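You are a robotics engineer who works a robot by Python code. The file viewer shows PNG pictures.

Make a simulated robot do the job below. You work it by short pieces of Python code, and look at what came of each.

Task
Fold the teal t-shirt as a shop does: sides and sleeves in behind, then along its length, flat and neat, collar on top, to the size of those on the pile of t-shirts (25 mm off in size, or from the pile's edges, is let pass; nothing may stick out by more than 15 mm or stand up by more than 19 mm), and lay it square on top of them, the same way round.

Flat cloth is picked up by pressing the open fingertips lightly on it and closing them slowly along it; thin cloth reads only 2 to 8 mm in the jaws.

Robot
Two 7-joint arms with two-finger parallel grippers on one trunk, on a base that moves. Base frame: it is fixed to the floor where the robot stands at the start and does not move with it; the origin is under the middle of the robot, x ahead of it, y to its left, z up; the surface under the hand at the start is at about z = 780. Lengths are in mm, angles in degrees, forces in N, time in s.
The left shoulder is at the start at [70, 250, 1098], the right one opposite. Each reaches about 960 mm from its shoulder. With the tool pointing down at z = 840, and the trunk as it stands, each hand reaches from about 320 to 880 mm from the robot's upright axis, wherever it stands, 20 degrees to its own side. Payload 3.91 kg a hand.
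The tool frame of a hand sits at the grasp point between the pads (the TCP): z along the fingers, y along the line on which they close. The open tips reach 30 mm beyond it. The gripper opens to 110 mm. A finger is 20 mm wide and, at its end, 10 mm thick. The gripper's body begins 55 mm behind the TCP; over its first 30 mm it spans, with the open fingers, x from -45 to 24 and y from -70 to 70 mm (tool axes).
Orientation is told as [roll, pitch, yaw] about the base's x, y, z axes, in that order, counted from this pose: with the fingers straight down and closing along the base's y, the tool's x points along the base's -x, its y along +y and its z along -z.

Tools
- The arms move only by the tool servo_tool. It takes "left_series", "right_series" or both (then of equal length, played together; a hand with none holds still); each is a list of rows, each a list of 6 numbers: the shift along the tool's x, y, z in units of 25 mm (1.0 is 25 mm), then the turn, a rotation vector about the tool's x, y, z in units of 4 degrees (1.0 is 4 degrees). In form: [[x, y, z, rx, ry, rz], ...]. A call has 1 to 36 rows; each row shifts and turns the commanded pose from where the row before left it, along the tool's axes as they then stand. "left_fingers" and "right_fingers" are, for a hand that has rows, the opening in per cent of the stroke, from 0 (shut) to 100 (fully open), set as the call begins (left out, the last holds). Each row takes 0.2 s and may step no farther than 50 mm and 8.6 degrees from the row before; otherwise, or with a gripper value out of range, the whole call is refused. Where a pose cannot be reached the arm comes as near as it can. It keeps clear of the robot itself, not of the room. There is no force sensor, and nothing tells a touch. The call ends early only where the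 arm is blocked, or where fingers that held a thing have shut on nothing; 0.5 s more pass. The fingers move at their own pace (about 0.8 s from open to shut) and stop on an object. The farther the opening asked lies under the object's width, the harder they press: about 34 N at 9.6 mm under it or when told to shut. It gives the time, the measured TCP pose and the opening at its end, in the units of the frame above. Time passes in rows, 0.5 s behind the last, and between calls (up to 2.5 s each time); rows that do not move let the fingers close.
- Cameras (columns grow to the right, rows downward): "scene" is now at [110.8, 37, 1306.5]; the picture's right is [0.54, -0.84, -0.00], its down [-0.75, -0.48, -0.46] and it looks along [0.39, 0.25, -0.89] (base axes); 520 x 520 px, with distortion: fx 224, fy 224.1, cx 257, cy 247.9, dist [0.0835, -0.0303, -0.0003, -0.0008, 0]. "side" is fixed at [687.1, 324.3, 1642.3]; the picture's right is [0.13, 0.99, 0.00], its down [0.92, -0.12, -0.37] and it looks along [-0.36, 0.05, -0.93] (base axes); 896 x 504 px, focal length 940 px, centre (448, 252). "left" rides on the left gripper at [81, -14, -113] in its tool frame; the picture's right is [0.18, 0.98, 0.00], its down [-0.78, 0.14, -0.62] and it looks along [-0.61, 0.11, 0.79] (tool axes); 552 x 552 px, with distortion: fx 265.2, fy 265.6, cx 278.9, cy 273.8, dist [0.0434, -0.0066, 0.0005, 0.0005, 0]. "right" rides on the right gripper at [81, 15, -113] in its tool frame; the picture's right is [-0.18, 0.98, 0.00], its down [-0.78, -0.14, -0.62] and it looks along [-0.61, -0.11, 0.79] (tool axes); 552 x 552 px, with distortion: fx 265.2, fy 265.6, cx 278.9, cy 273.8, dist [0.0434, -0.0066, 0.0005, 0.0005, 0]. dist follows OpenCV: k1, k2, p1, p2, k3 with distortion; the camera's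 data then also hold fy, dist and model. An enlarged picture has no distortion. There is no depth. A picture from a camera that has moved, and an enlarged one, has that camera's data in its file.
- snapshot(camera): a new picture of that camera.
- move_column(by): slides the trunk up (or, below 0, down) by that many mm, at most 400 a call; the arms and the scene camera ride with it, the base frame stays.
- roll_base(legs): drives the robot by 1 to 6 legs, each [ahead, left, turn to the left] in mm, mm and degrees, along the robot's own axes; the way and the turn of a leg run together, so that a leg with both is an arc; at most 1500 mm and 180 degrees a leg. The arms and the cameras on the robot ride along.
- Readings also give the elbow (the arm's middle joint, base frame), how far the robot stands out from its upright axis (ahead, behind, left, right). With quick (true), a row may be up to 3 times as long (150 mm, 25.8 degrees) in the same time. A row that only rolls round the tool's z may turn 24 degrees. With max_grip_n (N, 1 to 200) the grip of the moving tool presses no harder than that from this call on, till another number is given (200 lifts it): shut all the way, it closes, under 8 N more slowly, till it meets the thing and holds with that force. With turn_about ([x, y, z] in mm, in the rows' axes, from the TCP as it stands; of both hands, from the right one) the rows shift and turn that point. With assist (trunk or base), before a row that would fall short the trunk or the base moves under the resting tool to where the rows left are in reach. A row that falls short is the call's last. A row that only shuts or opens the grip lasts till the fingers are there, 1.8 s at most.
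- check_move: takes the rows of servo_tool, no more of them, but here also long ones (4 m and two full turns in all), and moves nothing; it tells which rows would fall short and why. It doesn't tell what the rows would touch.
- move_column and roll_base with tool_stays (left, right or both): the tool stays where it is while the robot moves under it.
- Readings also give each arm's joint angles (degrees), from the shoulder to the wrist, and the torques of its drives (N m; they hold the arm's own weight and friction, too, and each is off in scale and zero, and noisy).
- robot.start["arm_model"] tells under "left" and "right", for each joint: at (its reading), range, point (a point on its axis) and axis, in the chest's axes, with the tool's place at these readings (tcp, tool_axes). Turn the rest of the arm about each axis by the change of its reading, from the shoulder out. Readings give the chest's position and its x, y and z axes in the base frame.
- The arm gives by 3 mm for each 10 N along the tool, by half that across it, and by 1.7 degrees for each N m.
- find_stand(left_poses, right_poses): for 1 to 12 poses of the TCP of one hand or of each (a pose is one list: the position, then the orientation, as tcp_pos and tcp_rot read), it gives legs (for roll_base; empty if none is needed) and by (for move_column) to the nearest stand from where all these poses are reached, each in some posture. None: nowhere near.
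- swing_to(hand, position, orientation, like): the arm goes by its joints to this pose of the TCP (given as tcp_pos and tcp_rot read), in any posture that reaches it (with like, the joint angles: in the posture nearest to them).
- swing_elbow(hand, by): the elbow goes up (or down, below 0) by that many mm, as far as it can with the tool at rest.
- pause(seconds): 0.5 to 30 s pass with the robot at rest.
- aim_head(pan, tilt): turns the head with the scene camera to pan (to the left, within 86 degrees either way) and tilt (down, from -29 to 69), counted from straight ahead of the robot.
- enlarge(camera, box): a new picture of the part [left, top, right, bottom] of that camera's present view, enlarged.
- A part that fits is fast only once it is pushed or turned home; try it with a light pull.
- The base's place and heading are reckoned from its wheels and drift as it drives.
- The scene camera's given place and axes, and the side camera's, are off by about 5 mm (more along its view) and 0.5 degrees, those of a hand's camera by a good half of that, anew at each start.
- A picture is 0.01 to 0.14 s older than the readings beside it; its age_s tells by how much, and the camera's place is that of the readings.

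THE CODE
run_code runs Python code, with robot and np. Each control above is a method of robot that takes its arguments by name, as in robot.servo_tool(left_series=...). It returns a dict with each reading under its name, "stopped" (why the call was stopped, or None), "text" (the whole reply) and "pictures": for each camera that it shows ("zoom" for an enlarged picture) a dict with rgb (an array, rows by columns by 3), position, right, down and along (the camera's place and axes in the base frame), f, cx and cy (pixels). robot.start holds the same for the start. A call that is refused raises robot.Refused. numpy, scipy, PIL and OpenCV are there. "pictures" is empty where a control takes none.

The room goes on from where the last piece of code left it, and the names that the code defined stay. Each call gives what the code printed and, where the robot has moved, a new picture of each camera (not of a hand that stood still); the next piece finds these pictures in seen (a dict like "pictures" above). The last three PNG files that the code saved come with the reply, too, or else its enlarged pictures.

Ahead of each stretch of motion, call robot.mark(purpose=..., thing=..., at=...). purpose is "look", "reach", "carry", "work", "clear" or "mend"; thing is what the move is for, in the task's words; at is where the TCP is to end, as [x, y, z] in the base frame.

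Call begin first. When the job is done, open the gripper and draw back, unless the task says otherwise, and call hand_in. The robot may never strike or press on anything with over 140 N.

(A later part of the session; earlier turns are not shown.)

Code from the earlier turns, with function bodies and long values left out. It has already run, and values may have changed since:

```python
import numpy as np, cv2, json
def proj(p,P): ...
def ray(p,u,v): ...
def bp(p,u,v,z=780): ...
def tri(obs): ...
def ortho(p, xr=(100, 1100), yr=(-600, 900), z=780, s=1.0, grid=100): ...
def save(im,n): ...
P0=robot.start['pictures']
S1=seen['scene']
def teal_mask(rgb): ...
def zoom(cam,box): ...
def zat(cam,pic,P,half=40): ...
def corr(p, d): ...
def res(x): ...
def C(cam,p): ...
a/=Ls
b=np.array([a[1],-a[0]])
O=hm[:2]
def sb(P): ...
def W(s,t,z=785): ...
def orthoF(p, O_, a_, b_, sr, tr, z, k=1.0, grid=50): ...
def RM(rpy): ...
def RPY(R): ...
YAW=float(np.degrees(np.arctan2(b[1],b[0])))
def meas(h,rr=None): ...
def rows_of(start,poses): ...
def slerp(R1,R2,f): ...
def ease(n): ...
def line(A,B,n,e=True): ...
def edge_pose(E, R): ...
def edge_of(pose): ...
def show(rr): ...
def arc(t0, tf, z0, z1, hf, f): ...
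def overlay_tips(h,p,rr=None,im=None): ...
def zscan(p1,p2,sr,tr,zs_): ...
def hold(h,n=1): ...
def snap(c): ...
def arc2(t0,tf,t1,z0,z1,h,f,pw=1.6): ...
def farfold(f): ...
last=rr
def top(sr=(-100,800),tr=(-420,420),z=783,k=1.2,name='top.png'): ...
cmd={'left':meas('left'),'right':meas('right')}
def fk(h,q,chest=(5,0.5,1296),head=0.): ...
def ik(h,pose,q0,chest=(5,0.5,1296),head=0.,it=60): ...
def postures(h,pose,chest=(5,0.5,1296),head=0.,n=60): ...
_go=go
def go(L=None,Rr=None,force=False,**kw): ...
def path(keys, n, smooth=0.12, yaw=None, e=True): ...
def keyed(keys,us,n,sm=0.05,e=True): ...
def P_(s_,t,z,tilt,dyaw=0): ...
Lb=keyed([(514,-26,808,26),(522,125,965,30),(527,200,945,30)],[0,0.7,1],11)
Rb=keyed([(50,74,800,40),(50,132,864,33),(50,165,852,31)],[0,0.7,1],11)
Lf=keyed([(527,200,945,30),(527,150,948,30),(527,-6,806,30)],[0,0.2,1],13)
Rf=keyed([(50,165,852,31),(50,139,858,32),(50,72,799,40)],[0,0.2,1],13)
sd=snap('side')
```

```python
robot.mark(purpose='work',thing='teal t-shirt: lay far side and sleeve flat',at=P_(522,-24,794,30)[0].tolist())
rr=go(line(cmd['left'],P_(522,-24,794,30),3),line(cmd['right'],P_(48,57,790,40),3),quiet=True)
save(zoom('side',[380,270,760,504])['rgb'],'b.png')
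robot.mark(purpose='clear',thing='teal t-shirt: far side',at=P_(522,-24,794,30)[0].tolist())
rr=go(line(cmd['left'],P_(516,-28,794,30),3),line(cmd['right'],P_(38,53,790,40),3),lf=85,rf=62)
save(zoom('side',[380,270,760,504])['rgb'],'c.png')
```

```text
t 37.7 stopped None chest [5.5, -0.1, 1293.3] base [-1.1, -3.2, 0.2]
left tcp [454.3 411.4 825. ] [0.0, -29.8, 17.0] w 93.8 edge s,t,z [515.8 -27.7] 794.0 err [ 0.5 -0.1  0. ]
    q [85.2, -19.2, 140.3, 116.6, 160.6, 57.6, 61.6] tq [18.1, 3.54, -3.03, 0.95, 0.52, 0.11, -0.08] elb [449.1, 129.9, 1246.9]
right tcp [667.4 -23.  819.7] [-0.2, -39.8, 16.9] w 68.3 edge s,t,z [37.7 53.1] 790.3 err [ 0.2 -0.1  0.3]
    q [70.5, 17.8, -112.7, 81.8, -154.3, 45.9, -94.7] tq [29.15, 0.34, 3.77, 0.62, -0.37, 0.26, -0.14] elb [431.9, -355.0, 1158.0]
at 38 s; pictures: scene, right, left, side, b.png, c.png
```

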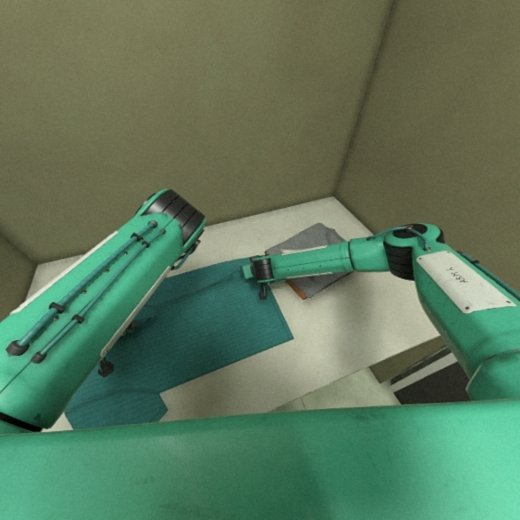

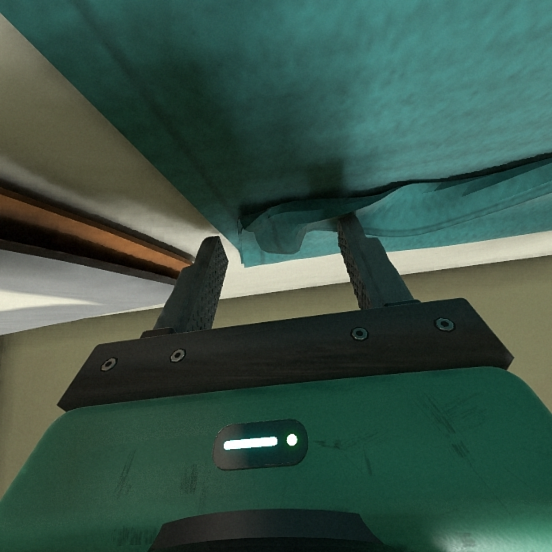

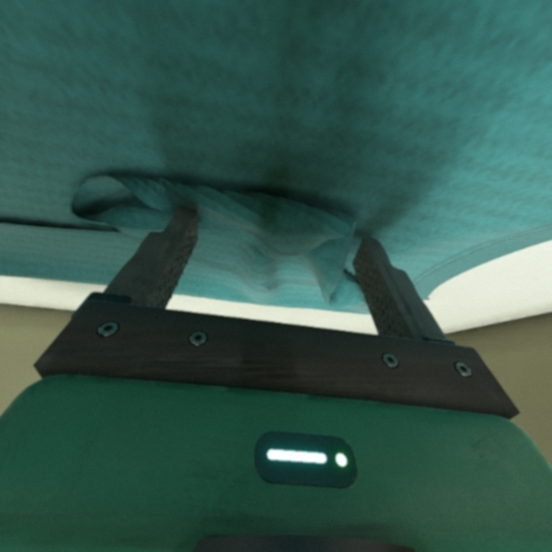

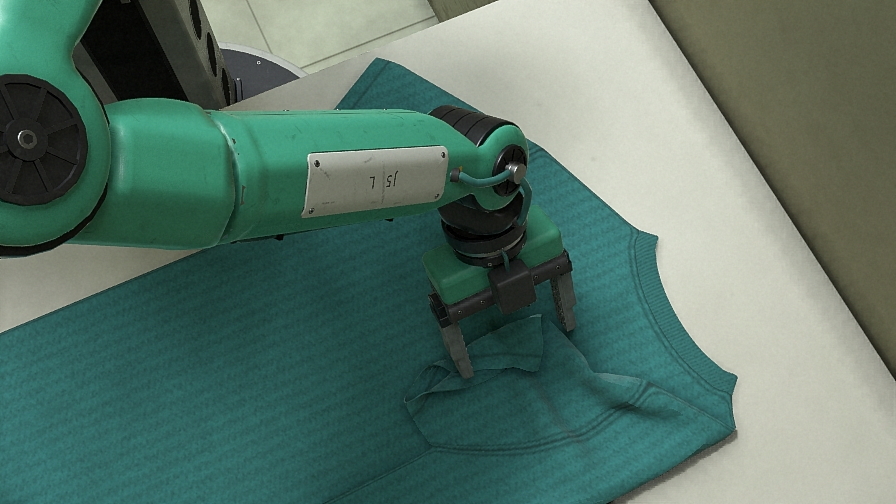

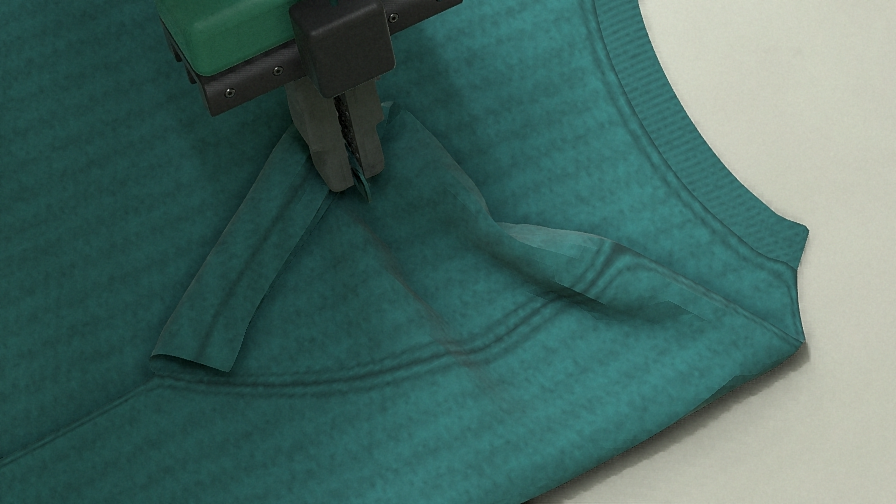

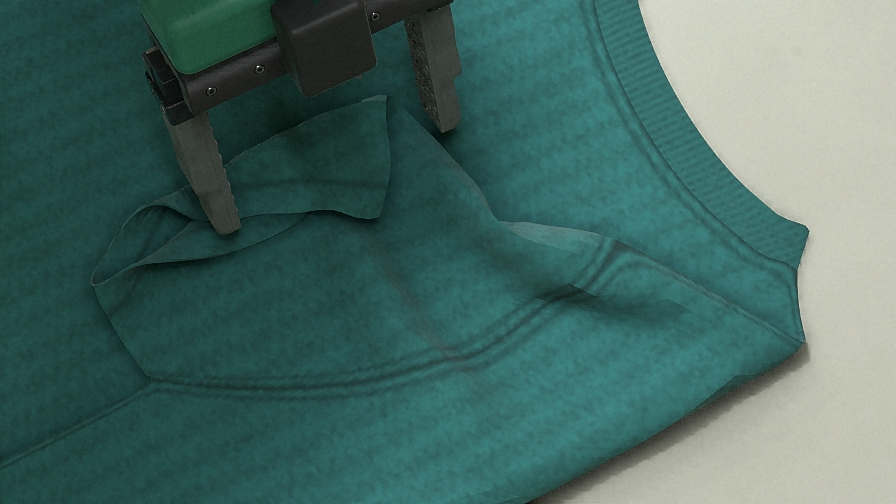

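```python
Ls=keyed([(516,-28,794,30),(548,-72,792,16),(556,-100,800,10),(556,-125,850,8)],[0,0.45,0.7,1],9)
Rs=keyed([(38,53,790,40),(12,28,787,25),(6,5,795,18),(10,-25,850,15)],[0,0.45,0.7,1],9)
robot.mark(purpose='work',thing='teal t-shirt: smooth the far sleeve and hem corner out',at=Ls[-1][0].tolist())
rr=go(Ls,Rs)
save(zoom('side',[330,230,770,504])['rgb'],'c.png')
zc=top(tr=(-300,300))
```

```text
t 40.2 stopped None chest [5.6, 0.1, 1292.6] base [-1.1, -3.2, 0.2]
left tcp [361.8 425.6 880.8] [0.1, -8.0, 17.2] w 93.8 edge s,t,z [ 556.7 -123.8] 849.7 err [ 0.9  1.  -0.3]
    q [95.4, -13.3, 138.4, 126.7, 128.3, 52.6, 69.4] tq [17.46, 3.0, -2.54, 0.86, 0.2, -0.14, -0.1] elb [462.1, 171.1, 1314.8]
right tcp [613.8 -68.5 882. ] [-0.2, -15.1, 17.0] w 68.3 edge s,t,z [ 10.1 -24.9] 850.4 err [0.  0.2 0.4]
    q [83.9, 22.5, -116.0, 91.6, -112.9, 54.3, -116.5] tq [29.22, 0.61, 4.11, -0.9, -0.24, 0.2, -0.08] elb [443.2, -385.9, 1244.2]
at 40 s; pictures: scene, right, left, side, c.png, top.png
```

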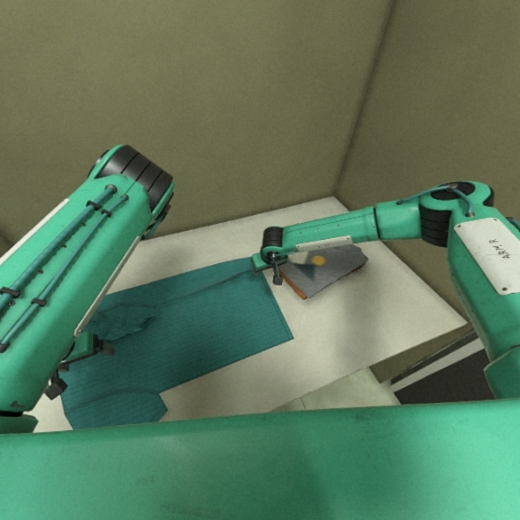

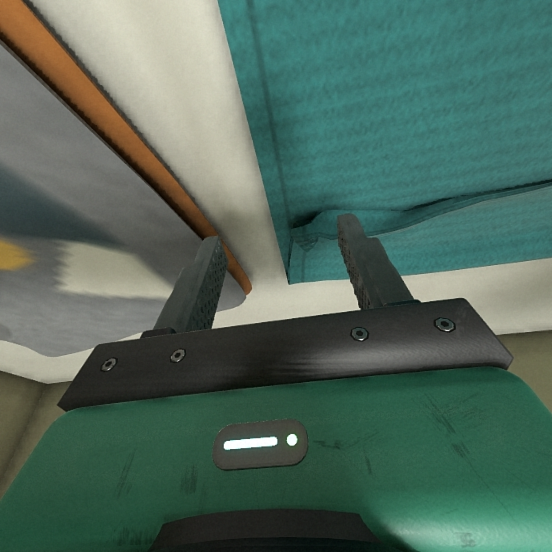

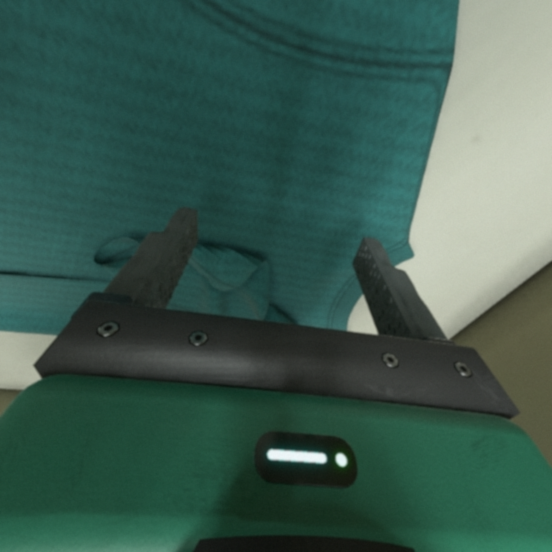

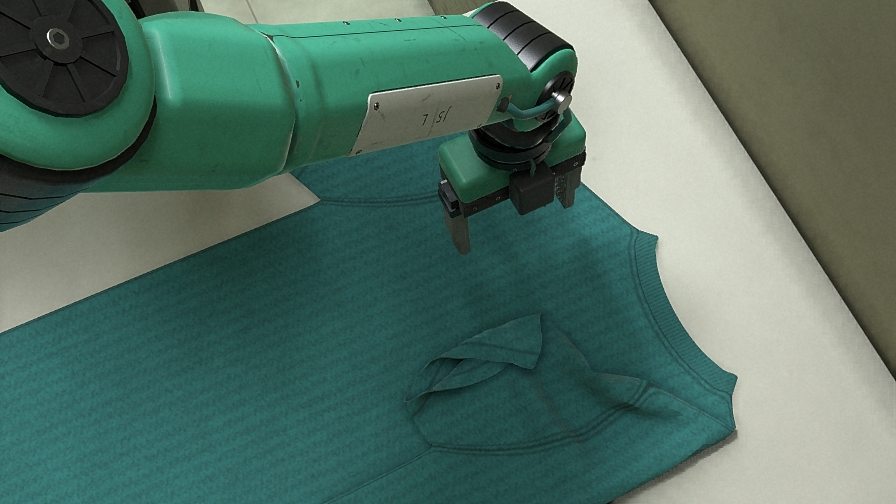

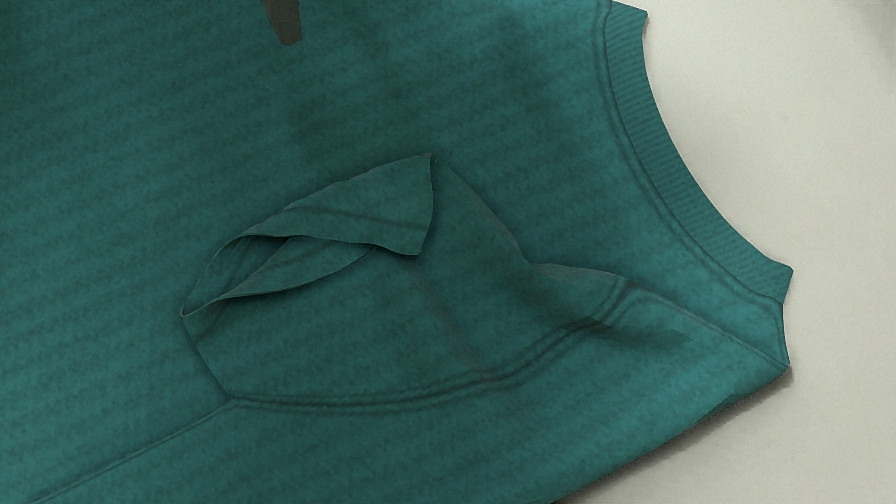

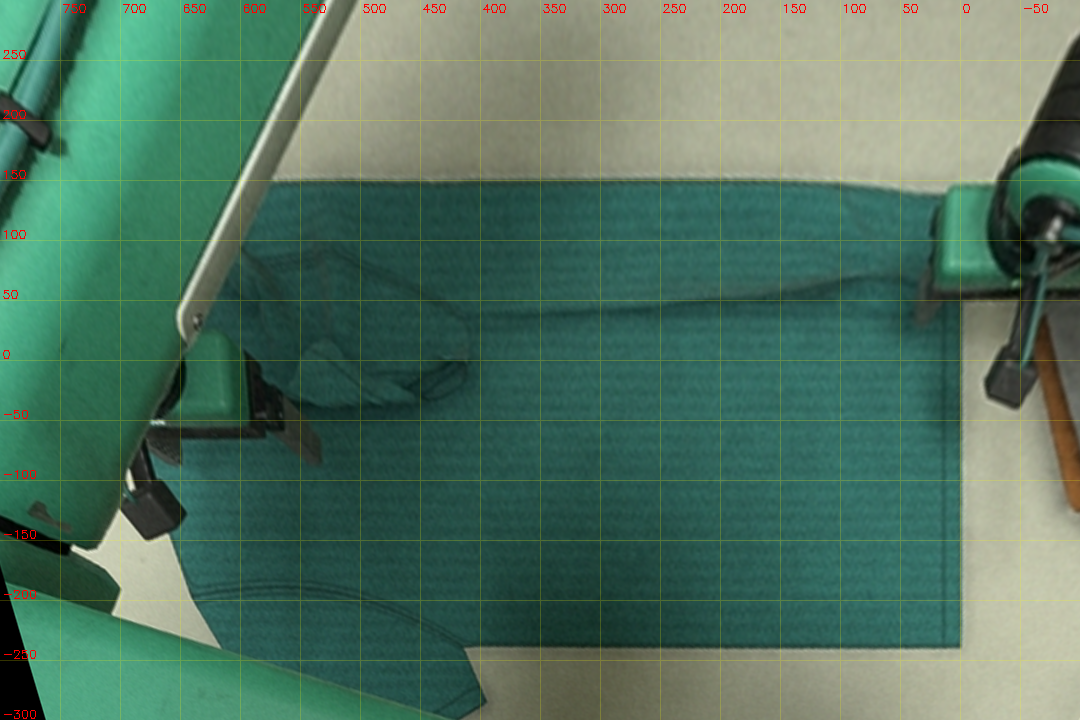

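```python
zl=zoom('left',[80,190,330,350]); zr2=zoom('right',[260,170,460,300]); zsd=zoom('side',[390,290,660,460])
save(zl['rgb'],'a.png'); save(zr2['rgb'],'b.png'); save(zsd['rgb'],'c.png')
```

```text
at 40 s; pictures: a.png, b.png, c.png
```

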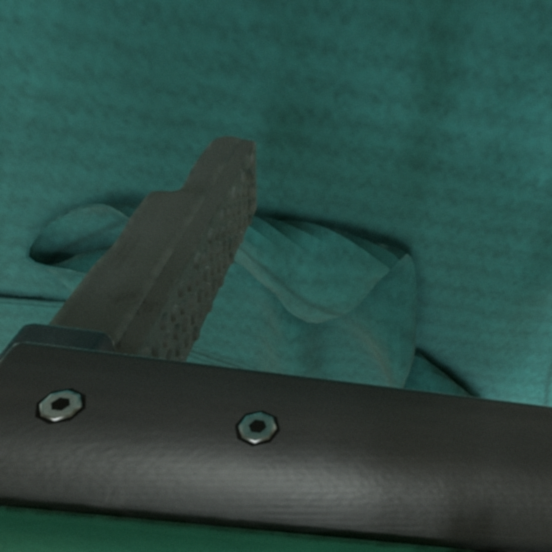

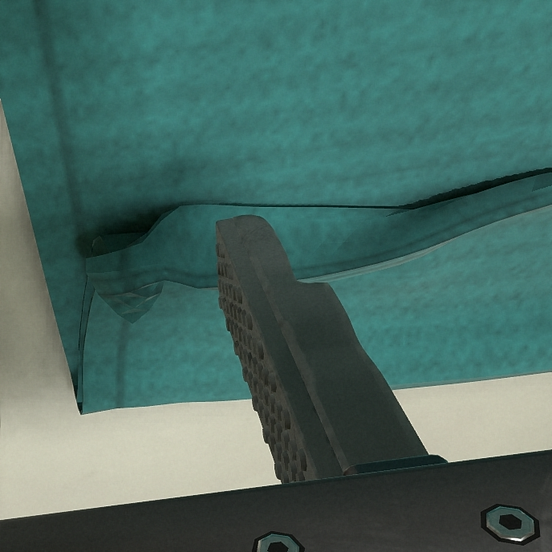

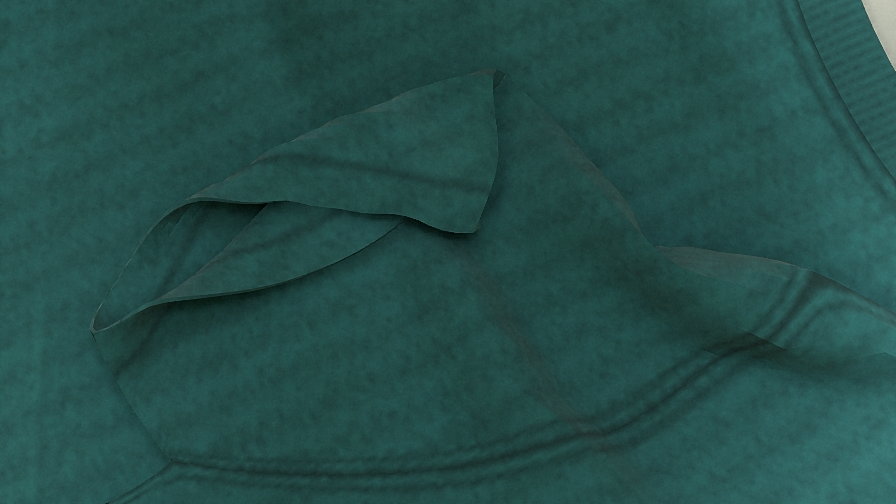

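```python
zs3=zoom('scene',[85,290,175,360]); save(zs3['rgb'],'a.png')
for n,(A,B) in dict(tip=((476,232),(318,322)),foldcorner=((499,70),(410,255)),lowcorner=((93,330),(30,257))).items():
    X,e=tri([(C('side',zsd),*A),(C('left',zl),*B)]); print(n,sb(X),X[2].round(1),np.round(e,1))
zs4=zoom('scene',[200,240,290,310]); save(zs4['rgb'],'b.png')
save(orthoF(C('right',zr2),O,a,b,(-30,170),(0,170),786,4,20),'c.png')
```

```text
tip [521.6   3.9] 802.7 [2.2 2.2]
foldcorner [555.5 -40.8] 795.5 [0.1 0.1]
lowcorner [403.2 -17.5] 806.3 [1.6 1.6]
at 40 s; pictures: a.png, b.png, c.png
```

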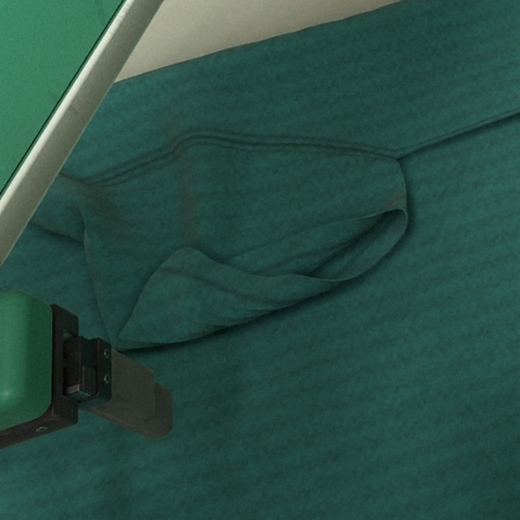

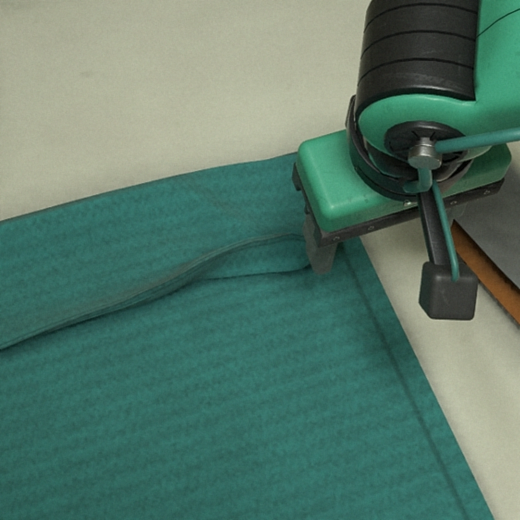

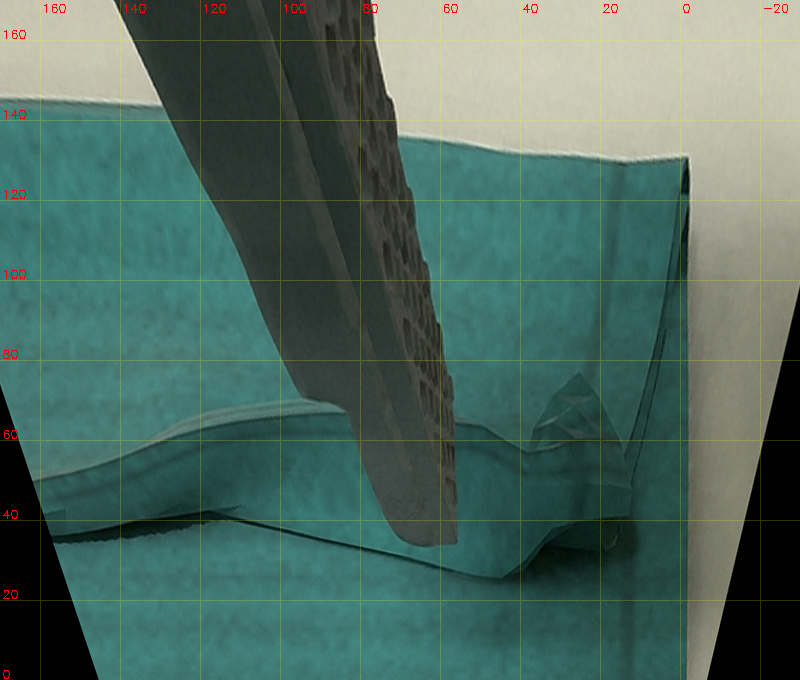

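```python
z5=zoom('scene',[250,290,520,430]); save(z5['rgb'],'a.png')
save(cv2.resize(S1['rgb'][280:430,220:520],None,fx=3,fy=3,interpolation=cv2.INTER_CUBIC),'b.png')
z6=zoom('side',[0,0,520,210]); save(z6['rgb'],'c.png')
```

```text
at 40 s; pictures: a.png, b.png, c.png
```

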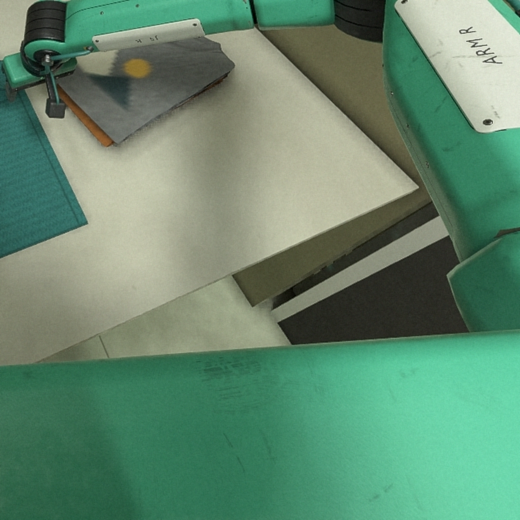

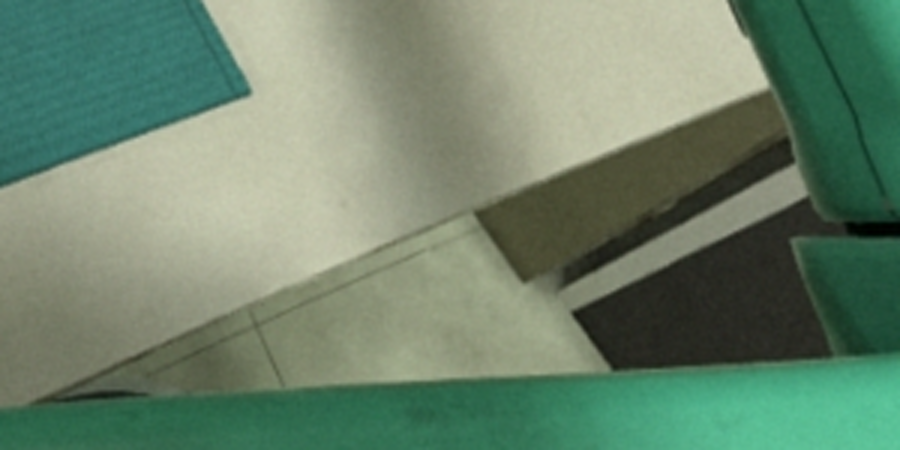

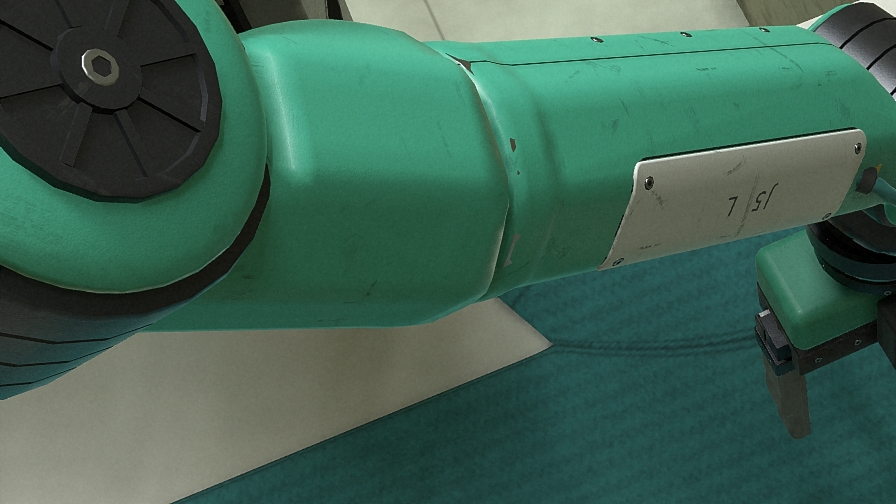

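```python
for uv in ((234,276),(253,306),(290,345)): print('right foot',sb(bp(C('scene',z5),*uv,0)))
print('table corner',sb(bp(C('scene',z5),419,186,780)),sb(bp(C('scene',z5),260,30,780)))
sd0=C('side',P0['side'])
for uv in ((428,0),(438,22)): print('left foot',sb(bp(sd0,*uv,0)))
for uv in ((650,0),(895,378)): print('table left end',sb(bp(sd0,*uv,780)))
for uv in ((0,195),(498,0)): print('table near edge',sb(bp(sd0,*uv,780)))
print('robot',sb([-1,-3]))
save(cv2.resize(P0['side']['rgb'][0:220,0:400],None,fx=3,fy=3,interpolation=cv2.INTER_CUBIC),'a.png')
```

```text
right foot [-575.7 -311.5]
right foot [-574.6 -399. ]
right foot [-606.  -515.2]
table corner [-567.4 -381.8] [-570.8   18.4]
left foot [ 831.5 -943.9]
left foot [ 827.6 -885.7]
table left end [ 828.8 -314.7]
table left end [828.2 149.8]
table near edge [ 122.2 -384.9]
table near edge [ 678.1 -384.8]
robot [ 254.1 -591.2]
at 40 s; pictures: a.png
```

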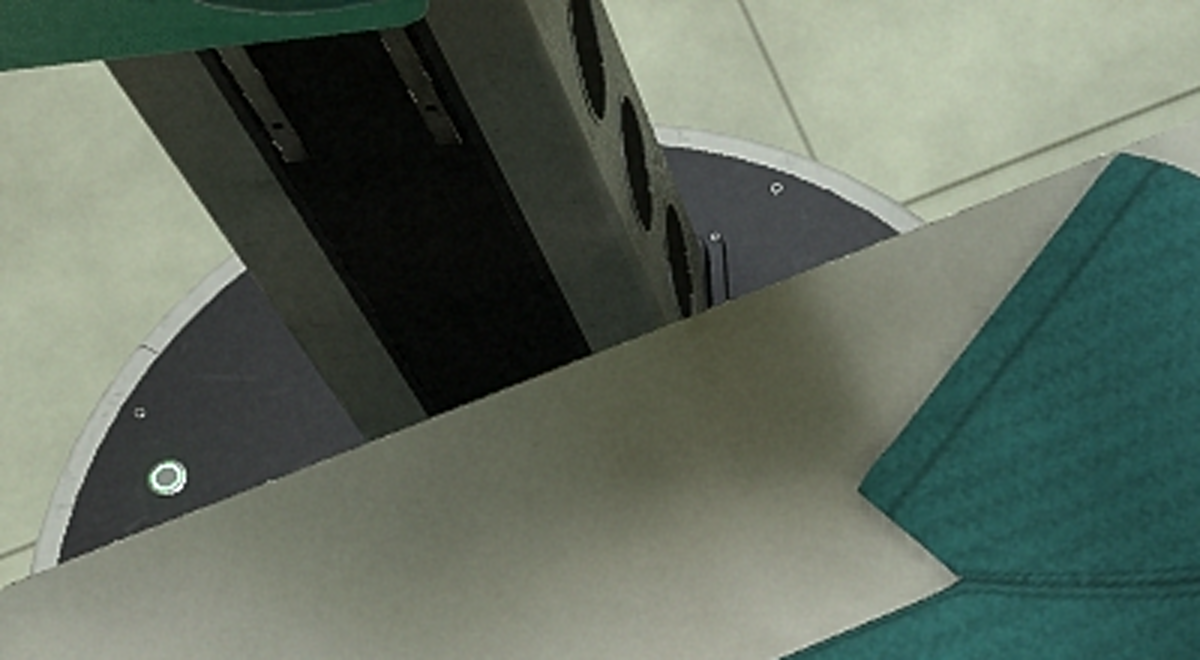

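```python
def pr(h,pose,chest=(5,0.5,1296),head=0.,n=50,minmg=0):
    seenq=[]
    for q,pts,mg in postures(h,pose,chest,head,n):
        if mg<minmg or any(np.abs(q-s_).max()<15 for s_ in seenq): continue
        seenq.append(q); print('  ',np.round(q),'elbow',sb(pts[3]),round(pts[3][2]),'mg',round(mg))
for tilt in (40,20):
  for cz in (1296,1400):
    print('start tilt',tilt,cz); pr('left',P_(512,-341,781,tilt),(5,0.5,cz))
print('end'); pr('left',P_(520,50,795,-45))
# column edges
for e in (((590,352),(430,20)),((370,440),(105,62)),((700,250),(610,0))):
    print([bp(sd0,u/3,v/3,z)[:2] for (u,v) in e[:1] for z in (300,500,700)])
```

```text
start tilt 40 1296
   [  18.   64. -117.  133.  139.   91.  -52.] elbow [ 796.3 -296.8] 1113 mg 11
   [  12.   65. -111.  133.  -42.  -90.  126.] elbow [ 804.2 -312.1] 1115 mg 11
   [  0.  66. -97. 133. 137.  86. -58.] elbow [ 817.7 -343.9] 1119 mg 11
   [ -1.  67. -96. 133. -44. -85. 121.] elbow [ 819.1 -347.9] 1120 mg 11
   [-35.  63. -57. 133. -47. -74. 110.] elbow [ 838.  -445.5] 1130 mg 11
   [-57.  50. -29. 133. 132.  60. -84.] elbow [ 823.1 -562.8] 1137 mg 9
   [ -66.   32.  -13.  133.  136.   46. -101.] elbow [ 764.6 -674.6] 1139 mg 0
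   [-66.  32. -13. 133. -44. -46.  79.] elbow [ 763.6 -675.9] 1139 mg 0
   [-66. -14.  13. 133.  11. -27.  -6.] elbow [ 491.6 -806.8] 1119 mg 0
   [-64. -22.  18. 133.  25. -30. -25.] elbow [ 432.6 -801.3] 1112 mg 1
   [167. 114.  98. 133. -45. -82. 118.] elbow [ 828.4 -379. ] 1123 mg 3
   [138. 120. 132. 133. 133.  71. -73.] elbow [ 838.2 -473.5] 1132 mg 11
   [130. 124. 141. 133. -48. -66. 102.] elbow [ 834.3 -514.4] 1135 mg 6
start tilt 40 1400
   [  16.   55. -116.  115.  142.   85.  -45.] elbow [ 761.3 -298.1] 1166 mg 22
   [  12.   56. -111.  115.  -39.  -84.  133.] elbow [ 769.1 -311.5] 1167 mg 29
   [  2.  58. -98. 115. 138.  79. -51.] elbow [ 785.9 -347.3] 1171 mg 26
   [ -2.  58. -94. 115. -43. -78. 127.] elbow [ 790.5 -359.7] 1172 mg 29
   [-48.  42. -33. 115. 128.  51. -79.] elbow [ 784.9 -578.4] 1184 mg 18
   [-49.  41. -32. 115. -52. -51. 100.] elbow [ 783.3 -582.7] 1184 mg 17
   [-59.  12.  -4. 115. -41. -25.  63.] elbow [ 646.6 -735.9] 1182 mg 7
   [ -59.    7.   -1.  115.  146.   22. -127.] elbow [ 617.7 -750.2] 1180 mg 7
   [-59.   0.   4. 115. -21. -19.  34.] elbow [ 574.7 -765.2] 1177 mg 7
   [-56. -18.  18. 115.  27. -20. -28.] elbow [ 453.4 -773.2] 1168 mg 5
   [165. 123. 103. 115. -46. -73. 121.] elbow [ 802.5 -406.1] 1175 mg 5
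   [141. 130. 133. 115. 129.  60. -71.] elbow [ 803.6 -510.8] 1182 mg 14
   [134. 136. 144. 115. -52. -54. 103.] elbow [ 791.5 -560.3] 1184 mg 3
start tilt 20 1296
   [  29.   71. -116.  139.  -15.  -74.  120.] elbow [ 812.4 -278.5] 1166 mg 5
   [  2.  73. -87. 139. -14. -72. 111.] elbow [ 832.3 -331.1] 1161 mg 5
   [-49.  58. -27. 139. -12. -66.  84.] elbow [ 839.6 -495.5] 1140 mg 5
   [-57.  -8.  14. 139.   7. -62.   2.] elbow [ 520.1 -770.3] 1063 mg 5
   [-53. -21.  22. 139.  10. -64. -14.] elbow [ 430.1 -762.9] 1053 mg 2
   [166. 108. 111. 139. -14. -71. 106.] elbow [ 839.9 -362.9] 1158 mg 4
   [138. 116. 143. 139. -13. -67.  91.] elbow [ 845.5 -450.4] 1147 mg 4
start tilt 20 1400
   [  30.   60. -122.  121.  -16.  -68.  130.] elbow [ 768.3 -254. ] 1211 mg 23
   [  22.   62. -112.  121.  164.   67.  -55.] elbow [ 782.5 -278.8] 1210 mg 0
   [  16.   63. -105.  121.  -17.  -66.  121.] elbow [ 791.2 -297. ] 1209 mg 23
   [  8.  64. -95. 121. 163.  65. -63.] elbow [ 800.5 -320.5] 1207 mg 1
   [  0.  64. -86. 121. -17. -64. 113.] elbow [ 807.2 -342.1] 1205 mg 23
   [-33.  55. -44. 121. 164.  58. -89.] elbow [ 816.4 -467.1] 1194 mg 0
   [-45.  45. -27. 121. -14. -55.  76.] elbow [ 795.  -549.3] 1183 mg 21
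   [-53.   2.   7. 121.   2. -49.  15.] elbow [ 578.4 -737.7] 1144 mg 13
   [-47. -22.  24. 121.  11. -52. -19.] elbow [ 416.3 -737.1] 1129 mg 1
   [159. 119. 119. 121. -17. -61. 102.] elbow [ 818.3 -410. ] 1200 mg 11
   [155. 121. 124. 121. 164.  60. -81.] elbow [ 818.8 -425.2] 1198 mg 0
   [141. 128. 143. 121. -15. -57.  85.] elbow [ 811.  -498.5] 1190 mg 4
end
   [  78.   31. -146.   43.  148.  -89.    9.] elbow [564.2 -67.5] 1212 mg 1
   [  75.   35. -132.   43.  -45.   92. -168.] elbow [585.6 -77. ] 1197 mg 4
   [  70.   37. -117.   43.  -57.   96. -164.] elbow [602.3 -88.2] 1177 mg 8
   [  65.   39. -103.   43.  113.  -99.   18.] elbow [612.1 -98.6] 1159 mg 16
   [  54.   38.  -72.   43.   90. -109.   20.] elbow [ 618.3 -124.1] 1111 mg 6
   [  53.   38.  -69.   43.  -92.  110. -160.] elbow [ 617.6 -126.1] 1107 mg 5
   [  49.   36.  -57.   43.   78. -114.   19.] elbow [ 612.2 -136. ] 1088 mg 1
   [  48.   36.  -54.   43. -105.  114. -161.] elbow [ 610.5 -138. ] 1084 mg 1
   [  55.   -1.   74.   43.  -74. -115.  -26.] elbow [ 388.4 -128.7] 1071 mg 0
   [ 55.  -1.  74.  43. 106. 115. 154.] elbow [ 388.3 -128.7] 1071 mg 0
   [  61.   -2.   90.   43.  -90. -109.  -27.] elbow [ 378.1 -112.5] 1101 mg 6
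   [ 62.  -2.  95.  43.  85. 107. 153.] elbow [ 377.2 -107.7] 1110 mg 8
   [ 72.   2. 124.  43.  57.  96. 157.] elbow [390.9 -78.7] 1167 mg 15
   [  75.    4.  132.   43. -131.  -93.  -21.] elbow [400.9 -72.1] 1181 mg 15
   [ 78.   8. 147.  43.  34.  89. 163.] elbow [424.4 -62.2] 1203 mg 0
[array([-114.8,   22.8]), array([ 5.1, 67.8]), array([124.9, 112.8])]
[array([-77.2, -95.3]), array([ 37. , -32.7]), array([151.2,  30. ])]
[array([-170.3,   85. ]), array([-42.1, 120.7]), array([ 86. , 156.4])]
at 40 s; pictures: none, as the robot has not moved
```

```python
Ls=keyed([(556,-125,850,8),(512,10,835,-5),(508,36,812,-12),(508,26,790,-15),(508,-100,789,-8),(510,-150,835,0)],[0,0.28,0.38,0.46,0.87,1],22,sm=0.025,e=False)
Rs=keyed([(10,-25,850,15),(45,90,828,0),(48,108,805,-10),(48,100,786,-15),(46,0,785,-15),(40,-60,835,0)],[0,0.28,0.38,0.46,0.87,1],22,sm=0.025,e=False)
print(go(Ls,Rs,check=True))
robot.mark(purpose='work',thing='teal t-shirt: smooth the far sleeve tip and hem corner out',at=Ls[-1][0].tolist())
rr=go(Ls,Rs,lf=32,rf=32)
save(zoom('side',[330,230,770,504])['rgb'],'c.png')
zc=top(tr=(-300,300))
```

```text
right hand would fall short: row 9, 10 (row 9: joint 7 at its end (1 is at the shoulder); short by 11.0 mm and 4.0 degrees; another posture of the arm reaches the last pose; with assist the robot looks for a place from which the rows are in reach)
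Traceback (most recent call last):
  File "code33", line 6, in <module>
    rr=go(Ls,Rs,lf=32,rf=32)
  File "code23", line 7, in go
    if 'every row is in reach' not in t: raise RuntimeError(t)
                                         ^^^^^^^^^^^^^^^^^^^^^
RuntimeError: right hand would fall short: row 9, 10 (row 9: joint 7 at its end (1 is at the shoulder); short by 11.0 mm and 4.0 degrees; another posture of the arm reaches the last pose; with assist the robot looks for a place from which the rows are in reach)
at 40 s; pictures: scene, side
```

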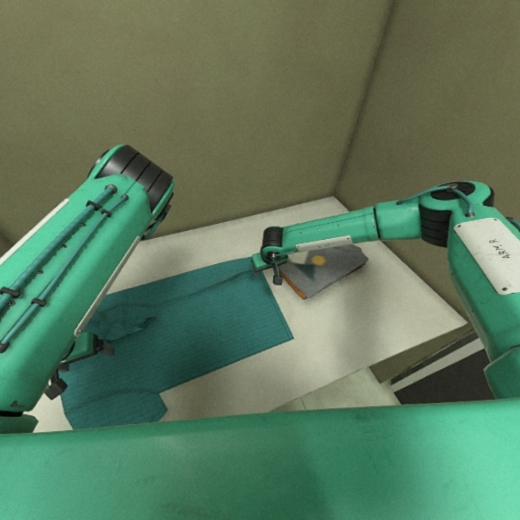

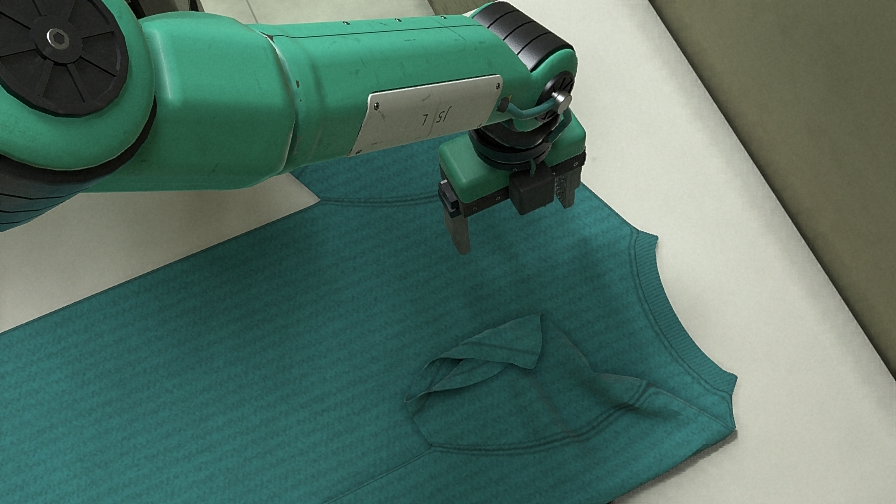

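```python
Rs=keyed([(10,-25,850,15),(45,90,828,6),(48,108,805,2),(48,100,786,0),(46,0,785,-5),(40,-60,835,0)],[0,0.28,0.38,0.46,0.87,1],22,sm=0.025,e=False)
rr=go(Ls,Rs,lf=32,rf=32)
save(zoom('side',[330,230,770,504])['rgb'],'c.png')
zc=top(tr=(-300,300))
```

```text
t 45.1 stopped None chest [5.0, -0.3, 1293.6] base [-1.1, -3.2, 0.2]
left tcp [345.5 372.7 865.5] [0.1, 0.0, 17.0] w 35.4 edge s,t,z [ 511.  -149.3] 835.5 err [0.4 1.1 0.5]
    q [96.6, -17.7, 144.4, 126.9, 122.8, 46.0, 77.4] tq [17.71, 3.6, -2.39, 0.54, -0.07, -0.32, -0.03] elb [453.9, 138.9, 1322.2]
right tcp [569.9 -50.8 866. ] [0.0, -0.1, 16.8] w 35.4 edge s,t,z [ 40.1 -60.1] 836.0 err [0.2 0.1 1. ]
    q [81.2, 18.5, -113.8, 87.6, -98.4, 63.3, -123.8] tq [29.04, 0.46, 4.45, -0.4, -0.05, 0.44, -0.13] elb [448.9, -358.9, 1227.2]
at 45 s; pictures: scene, right, left, side, c.png, top.png
```

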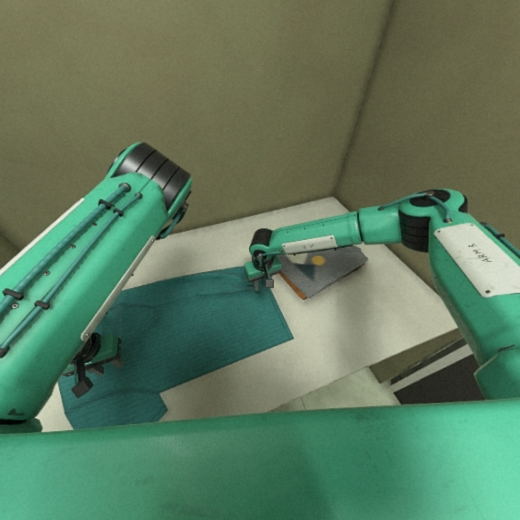

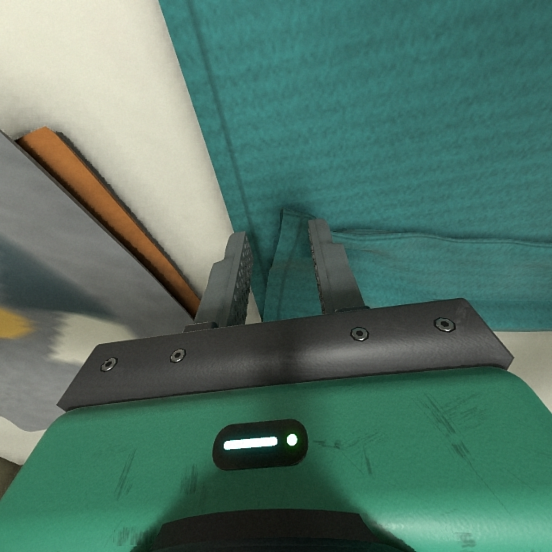

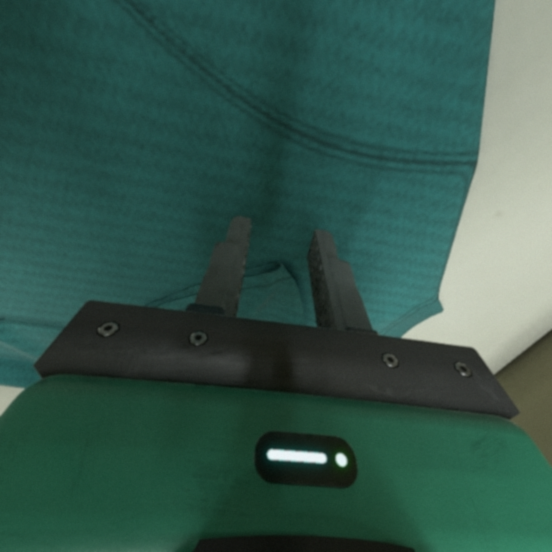

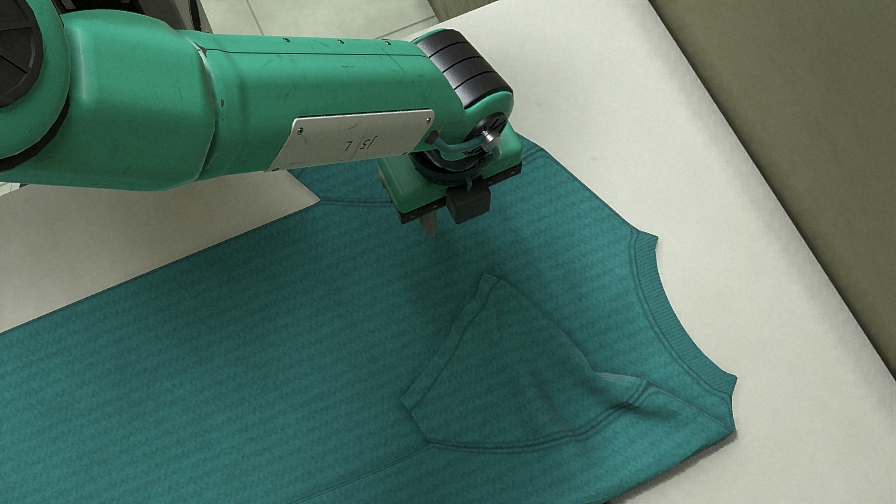

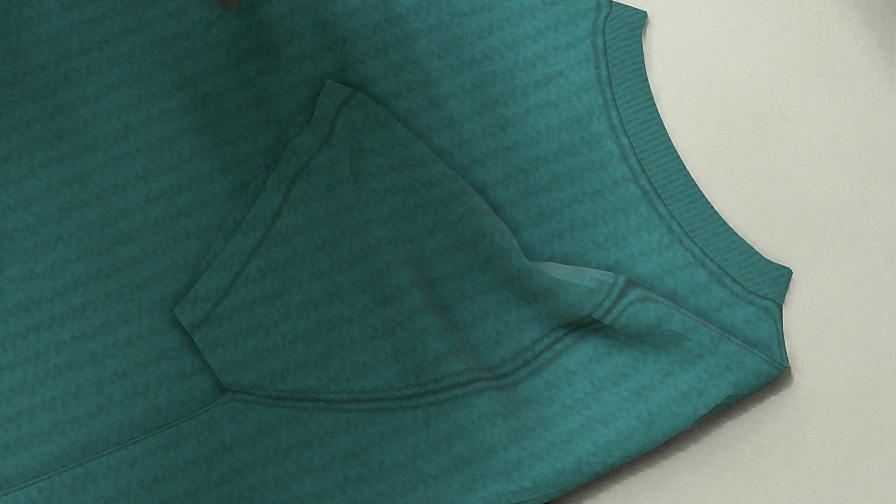

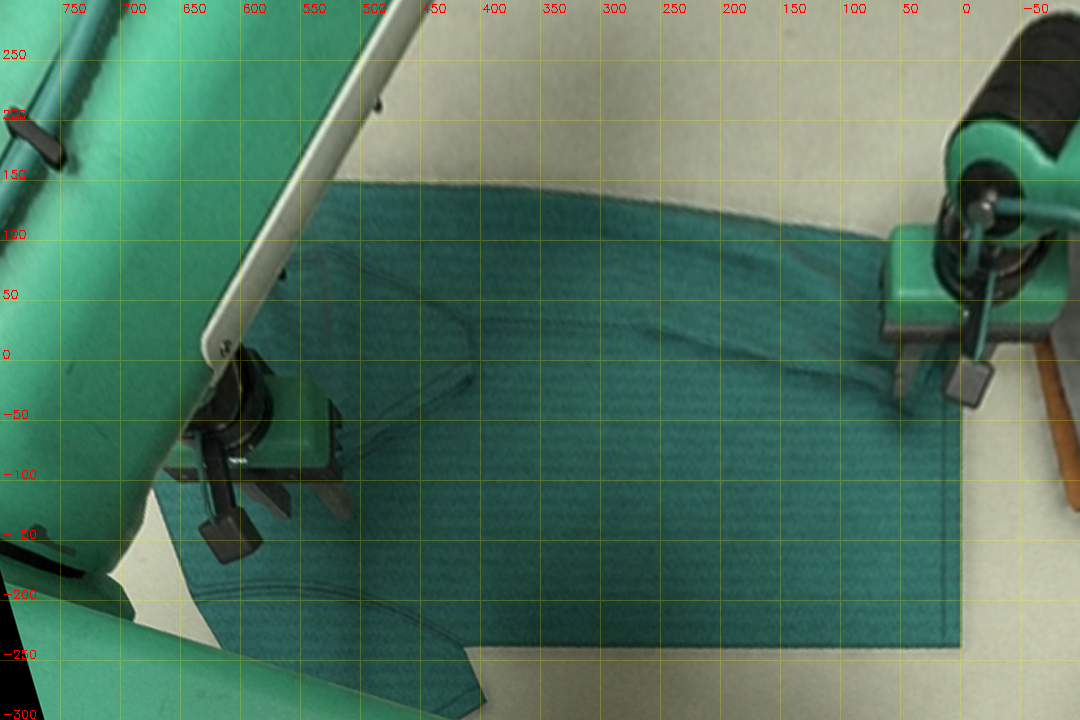

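```python
zr2=zoom('right',[230,170,400,340]); zs4=zoom('scene',[200,245,300,325])
save(zr2['rgb'],'a.png'); save(zs4['rgb'],'b.png')
save(orthoF(C('right',seen['right']),O,a,b,(-50,350),(-150,170),784,2.5,20),'c.png')
```

```text
at 45 s; pictures: a.png, b.png, c.png
```

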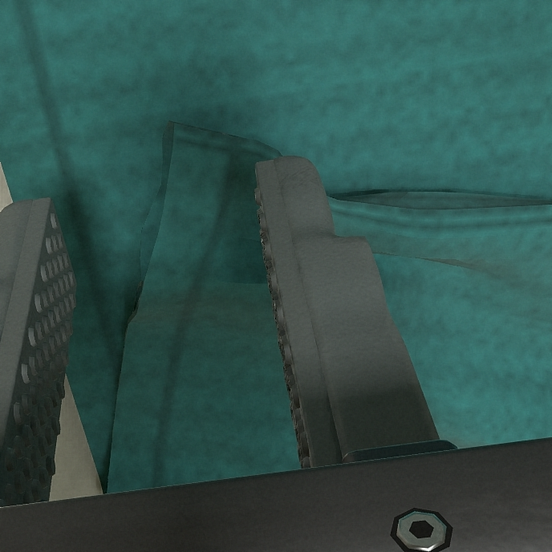

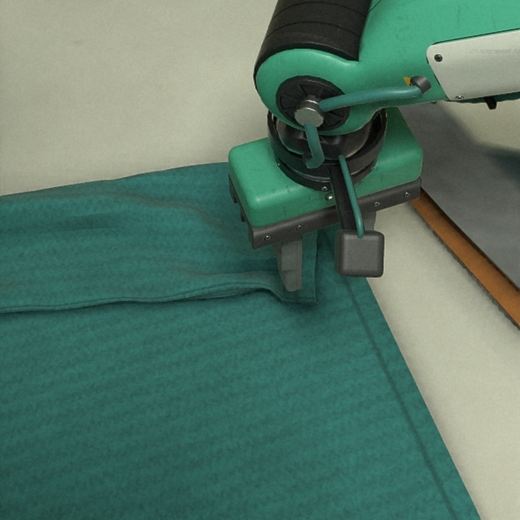

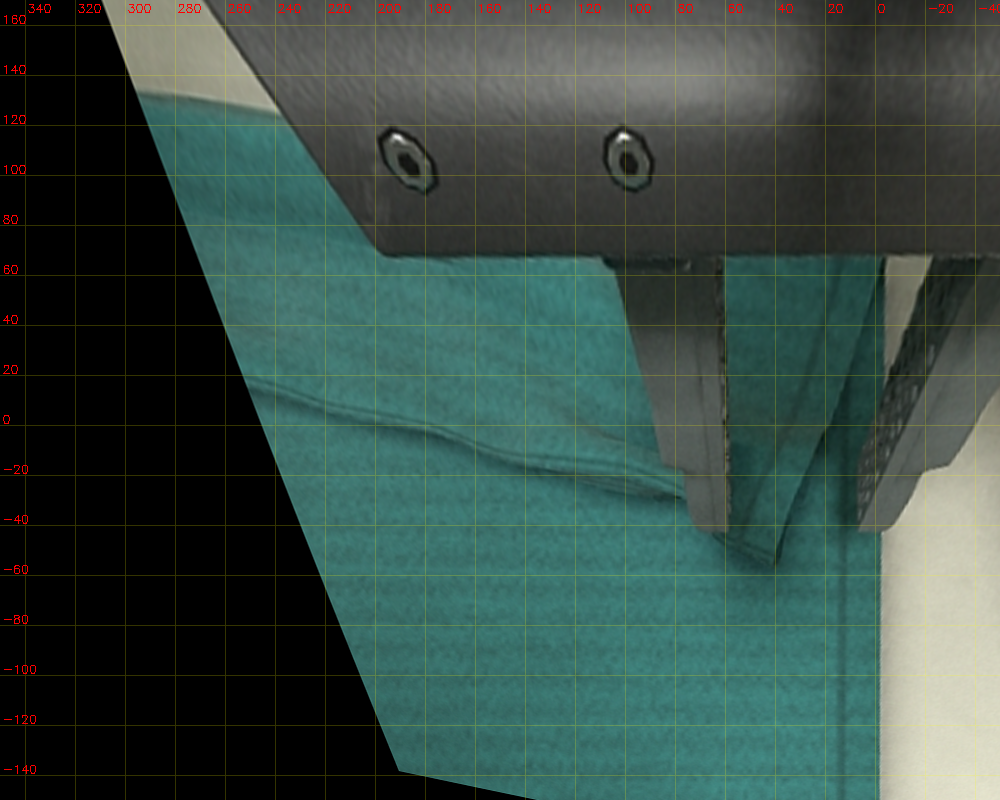

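```python
X,e=tri([(C('right',zr2),173,122),(C('scene',zs4),317,303)]); print('corner',sb(X),X[2],e)
hn=zoom('scene',[270,320,320,360]); save(hn['rgb'],'a.png')
print(sb(bp(C('right',zr2),173,122,790)),sb(bp(C('right',zr2),173,122,800)),sb(bp(C('right',zr2),173,122,810)))
print(sb(bp(C('scene',zs4),317,303,790)),sb(bp(C('scene',zs4),317,303,800)),sb(bp(C('scene',zs4),317,303,810)))
print('finger in scene',proj(C('scene',zs4),last['right_tcp_pos']+RM(last['right_tcp_rot'])@np.array([10,17.7+1.5,30])),proj(C('scene',zs4),last['right_tcp_pos']+RM(last['right_tcp_rot'])@np.array([10,27.7+1.5,30])))
```

```text
corner [ 44.7 -66.1] 812.1602252681276 [2.7968866352866573, 2.7968866352866364]
[ 41.7 -58.9] [ 42.4 -63.3] [ 43.  -67.7]
[ 41.  -51.1] [ 43.3 -56.7] [ 45.6 -62.3]
finger in scene [302.4 297.7] [288.5 302.2]
at 45 s; pictures: a.png
```

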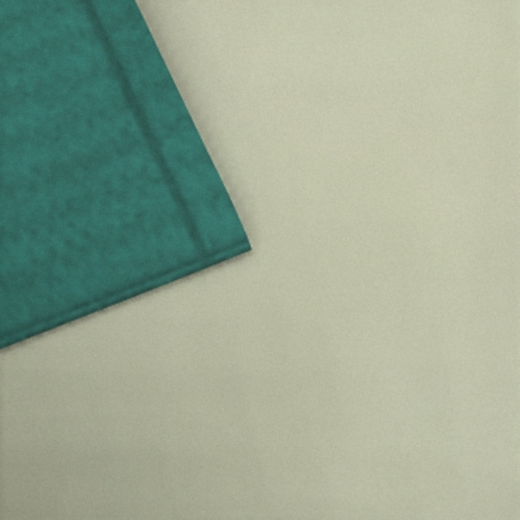

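```python
Rs=keyed([(40,-60,835,0),(54,-42,815,0),(54,-41,784,0)],[0,0.45,1],5)
robot.mark(purpose='mend',thing='teal t-shirt: far hem corner',at=Rs[-1][0].tolist())
rr=go(None,Rs,rf=56,quiet=True)
save(zoom('right',[190,140,390,340])['rgb'],'a.png')
show(rr)
```

```text
t 46.5 stopped None chest [5.6, 0.2, 1293.7] base [-1.1, -3.2, 0.2]
left tcp [345.9 373.1 865.1] [0.1, 0.1, 17.1] w 35.4 edge s,t,z [ 511.2 -148.5] 835.1 err [0.8 1.5 0.1]
    q [96.6, -17.7, 144.5, 126.9, 122.7, 45.9, 77.5] tq [17.39, 3.19, -2.73, 1.14, 0.01, -0.19, -0.11] elb [453.9, 138.9, 1322.2]
right tcp [583.8 -31.7 814.1] [-0.1, 0.1, 16.8] w 61.5 edge s,t,z [ 54.2 -40.6] 784.1 err [0.1 0.2 0.1]
    q [76.0, 13.5, -114.3, 77.8, -99.1, 60.7, -127.1] tq [30.9, 0.47, 3.74, -0.28, -0.09, 0.33, -0.09] elb [450.0, -325.9, 1190.9]
at 46 s; pictures: scene, right, side, a.png
```

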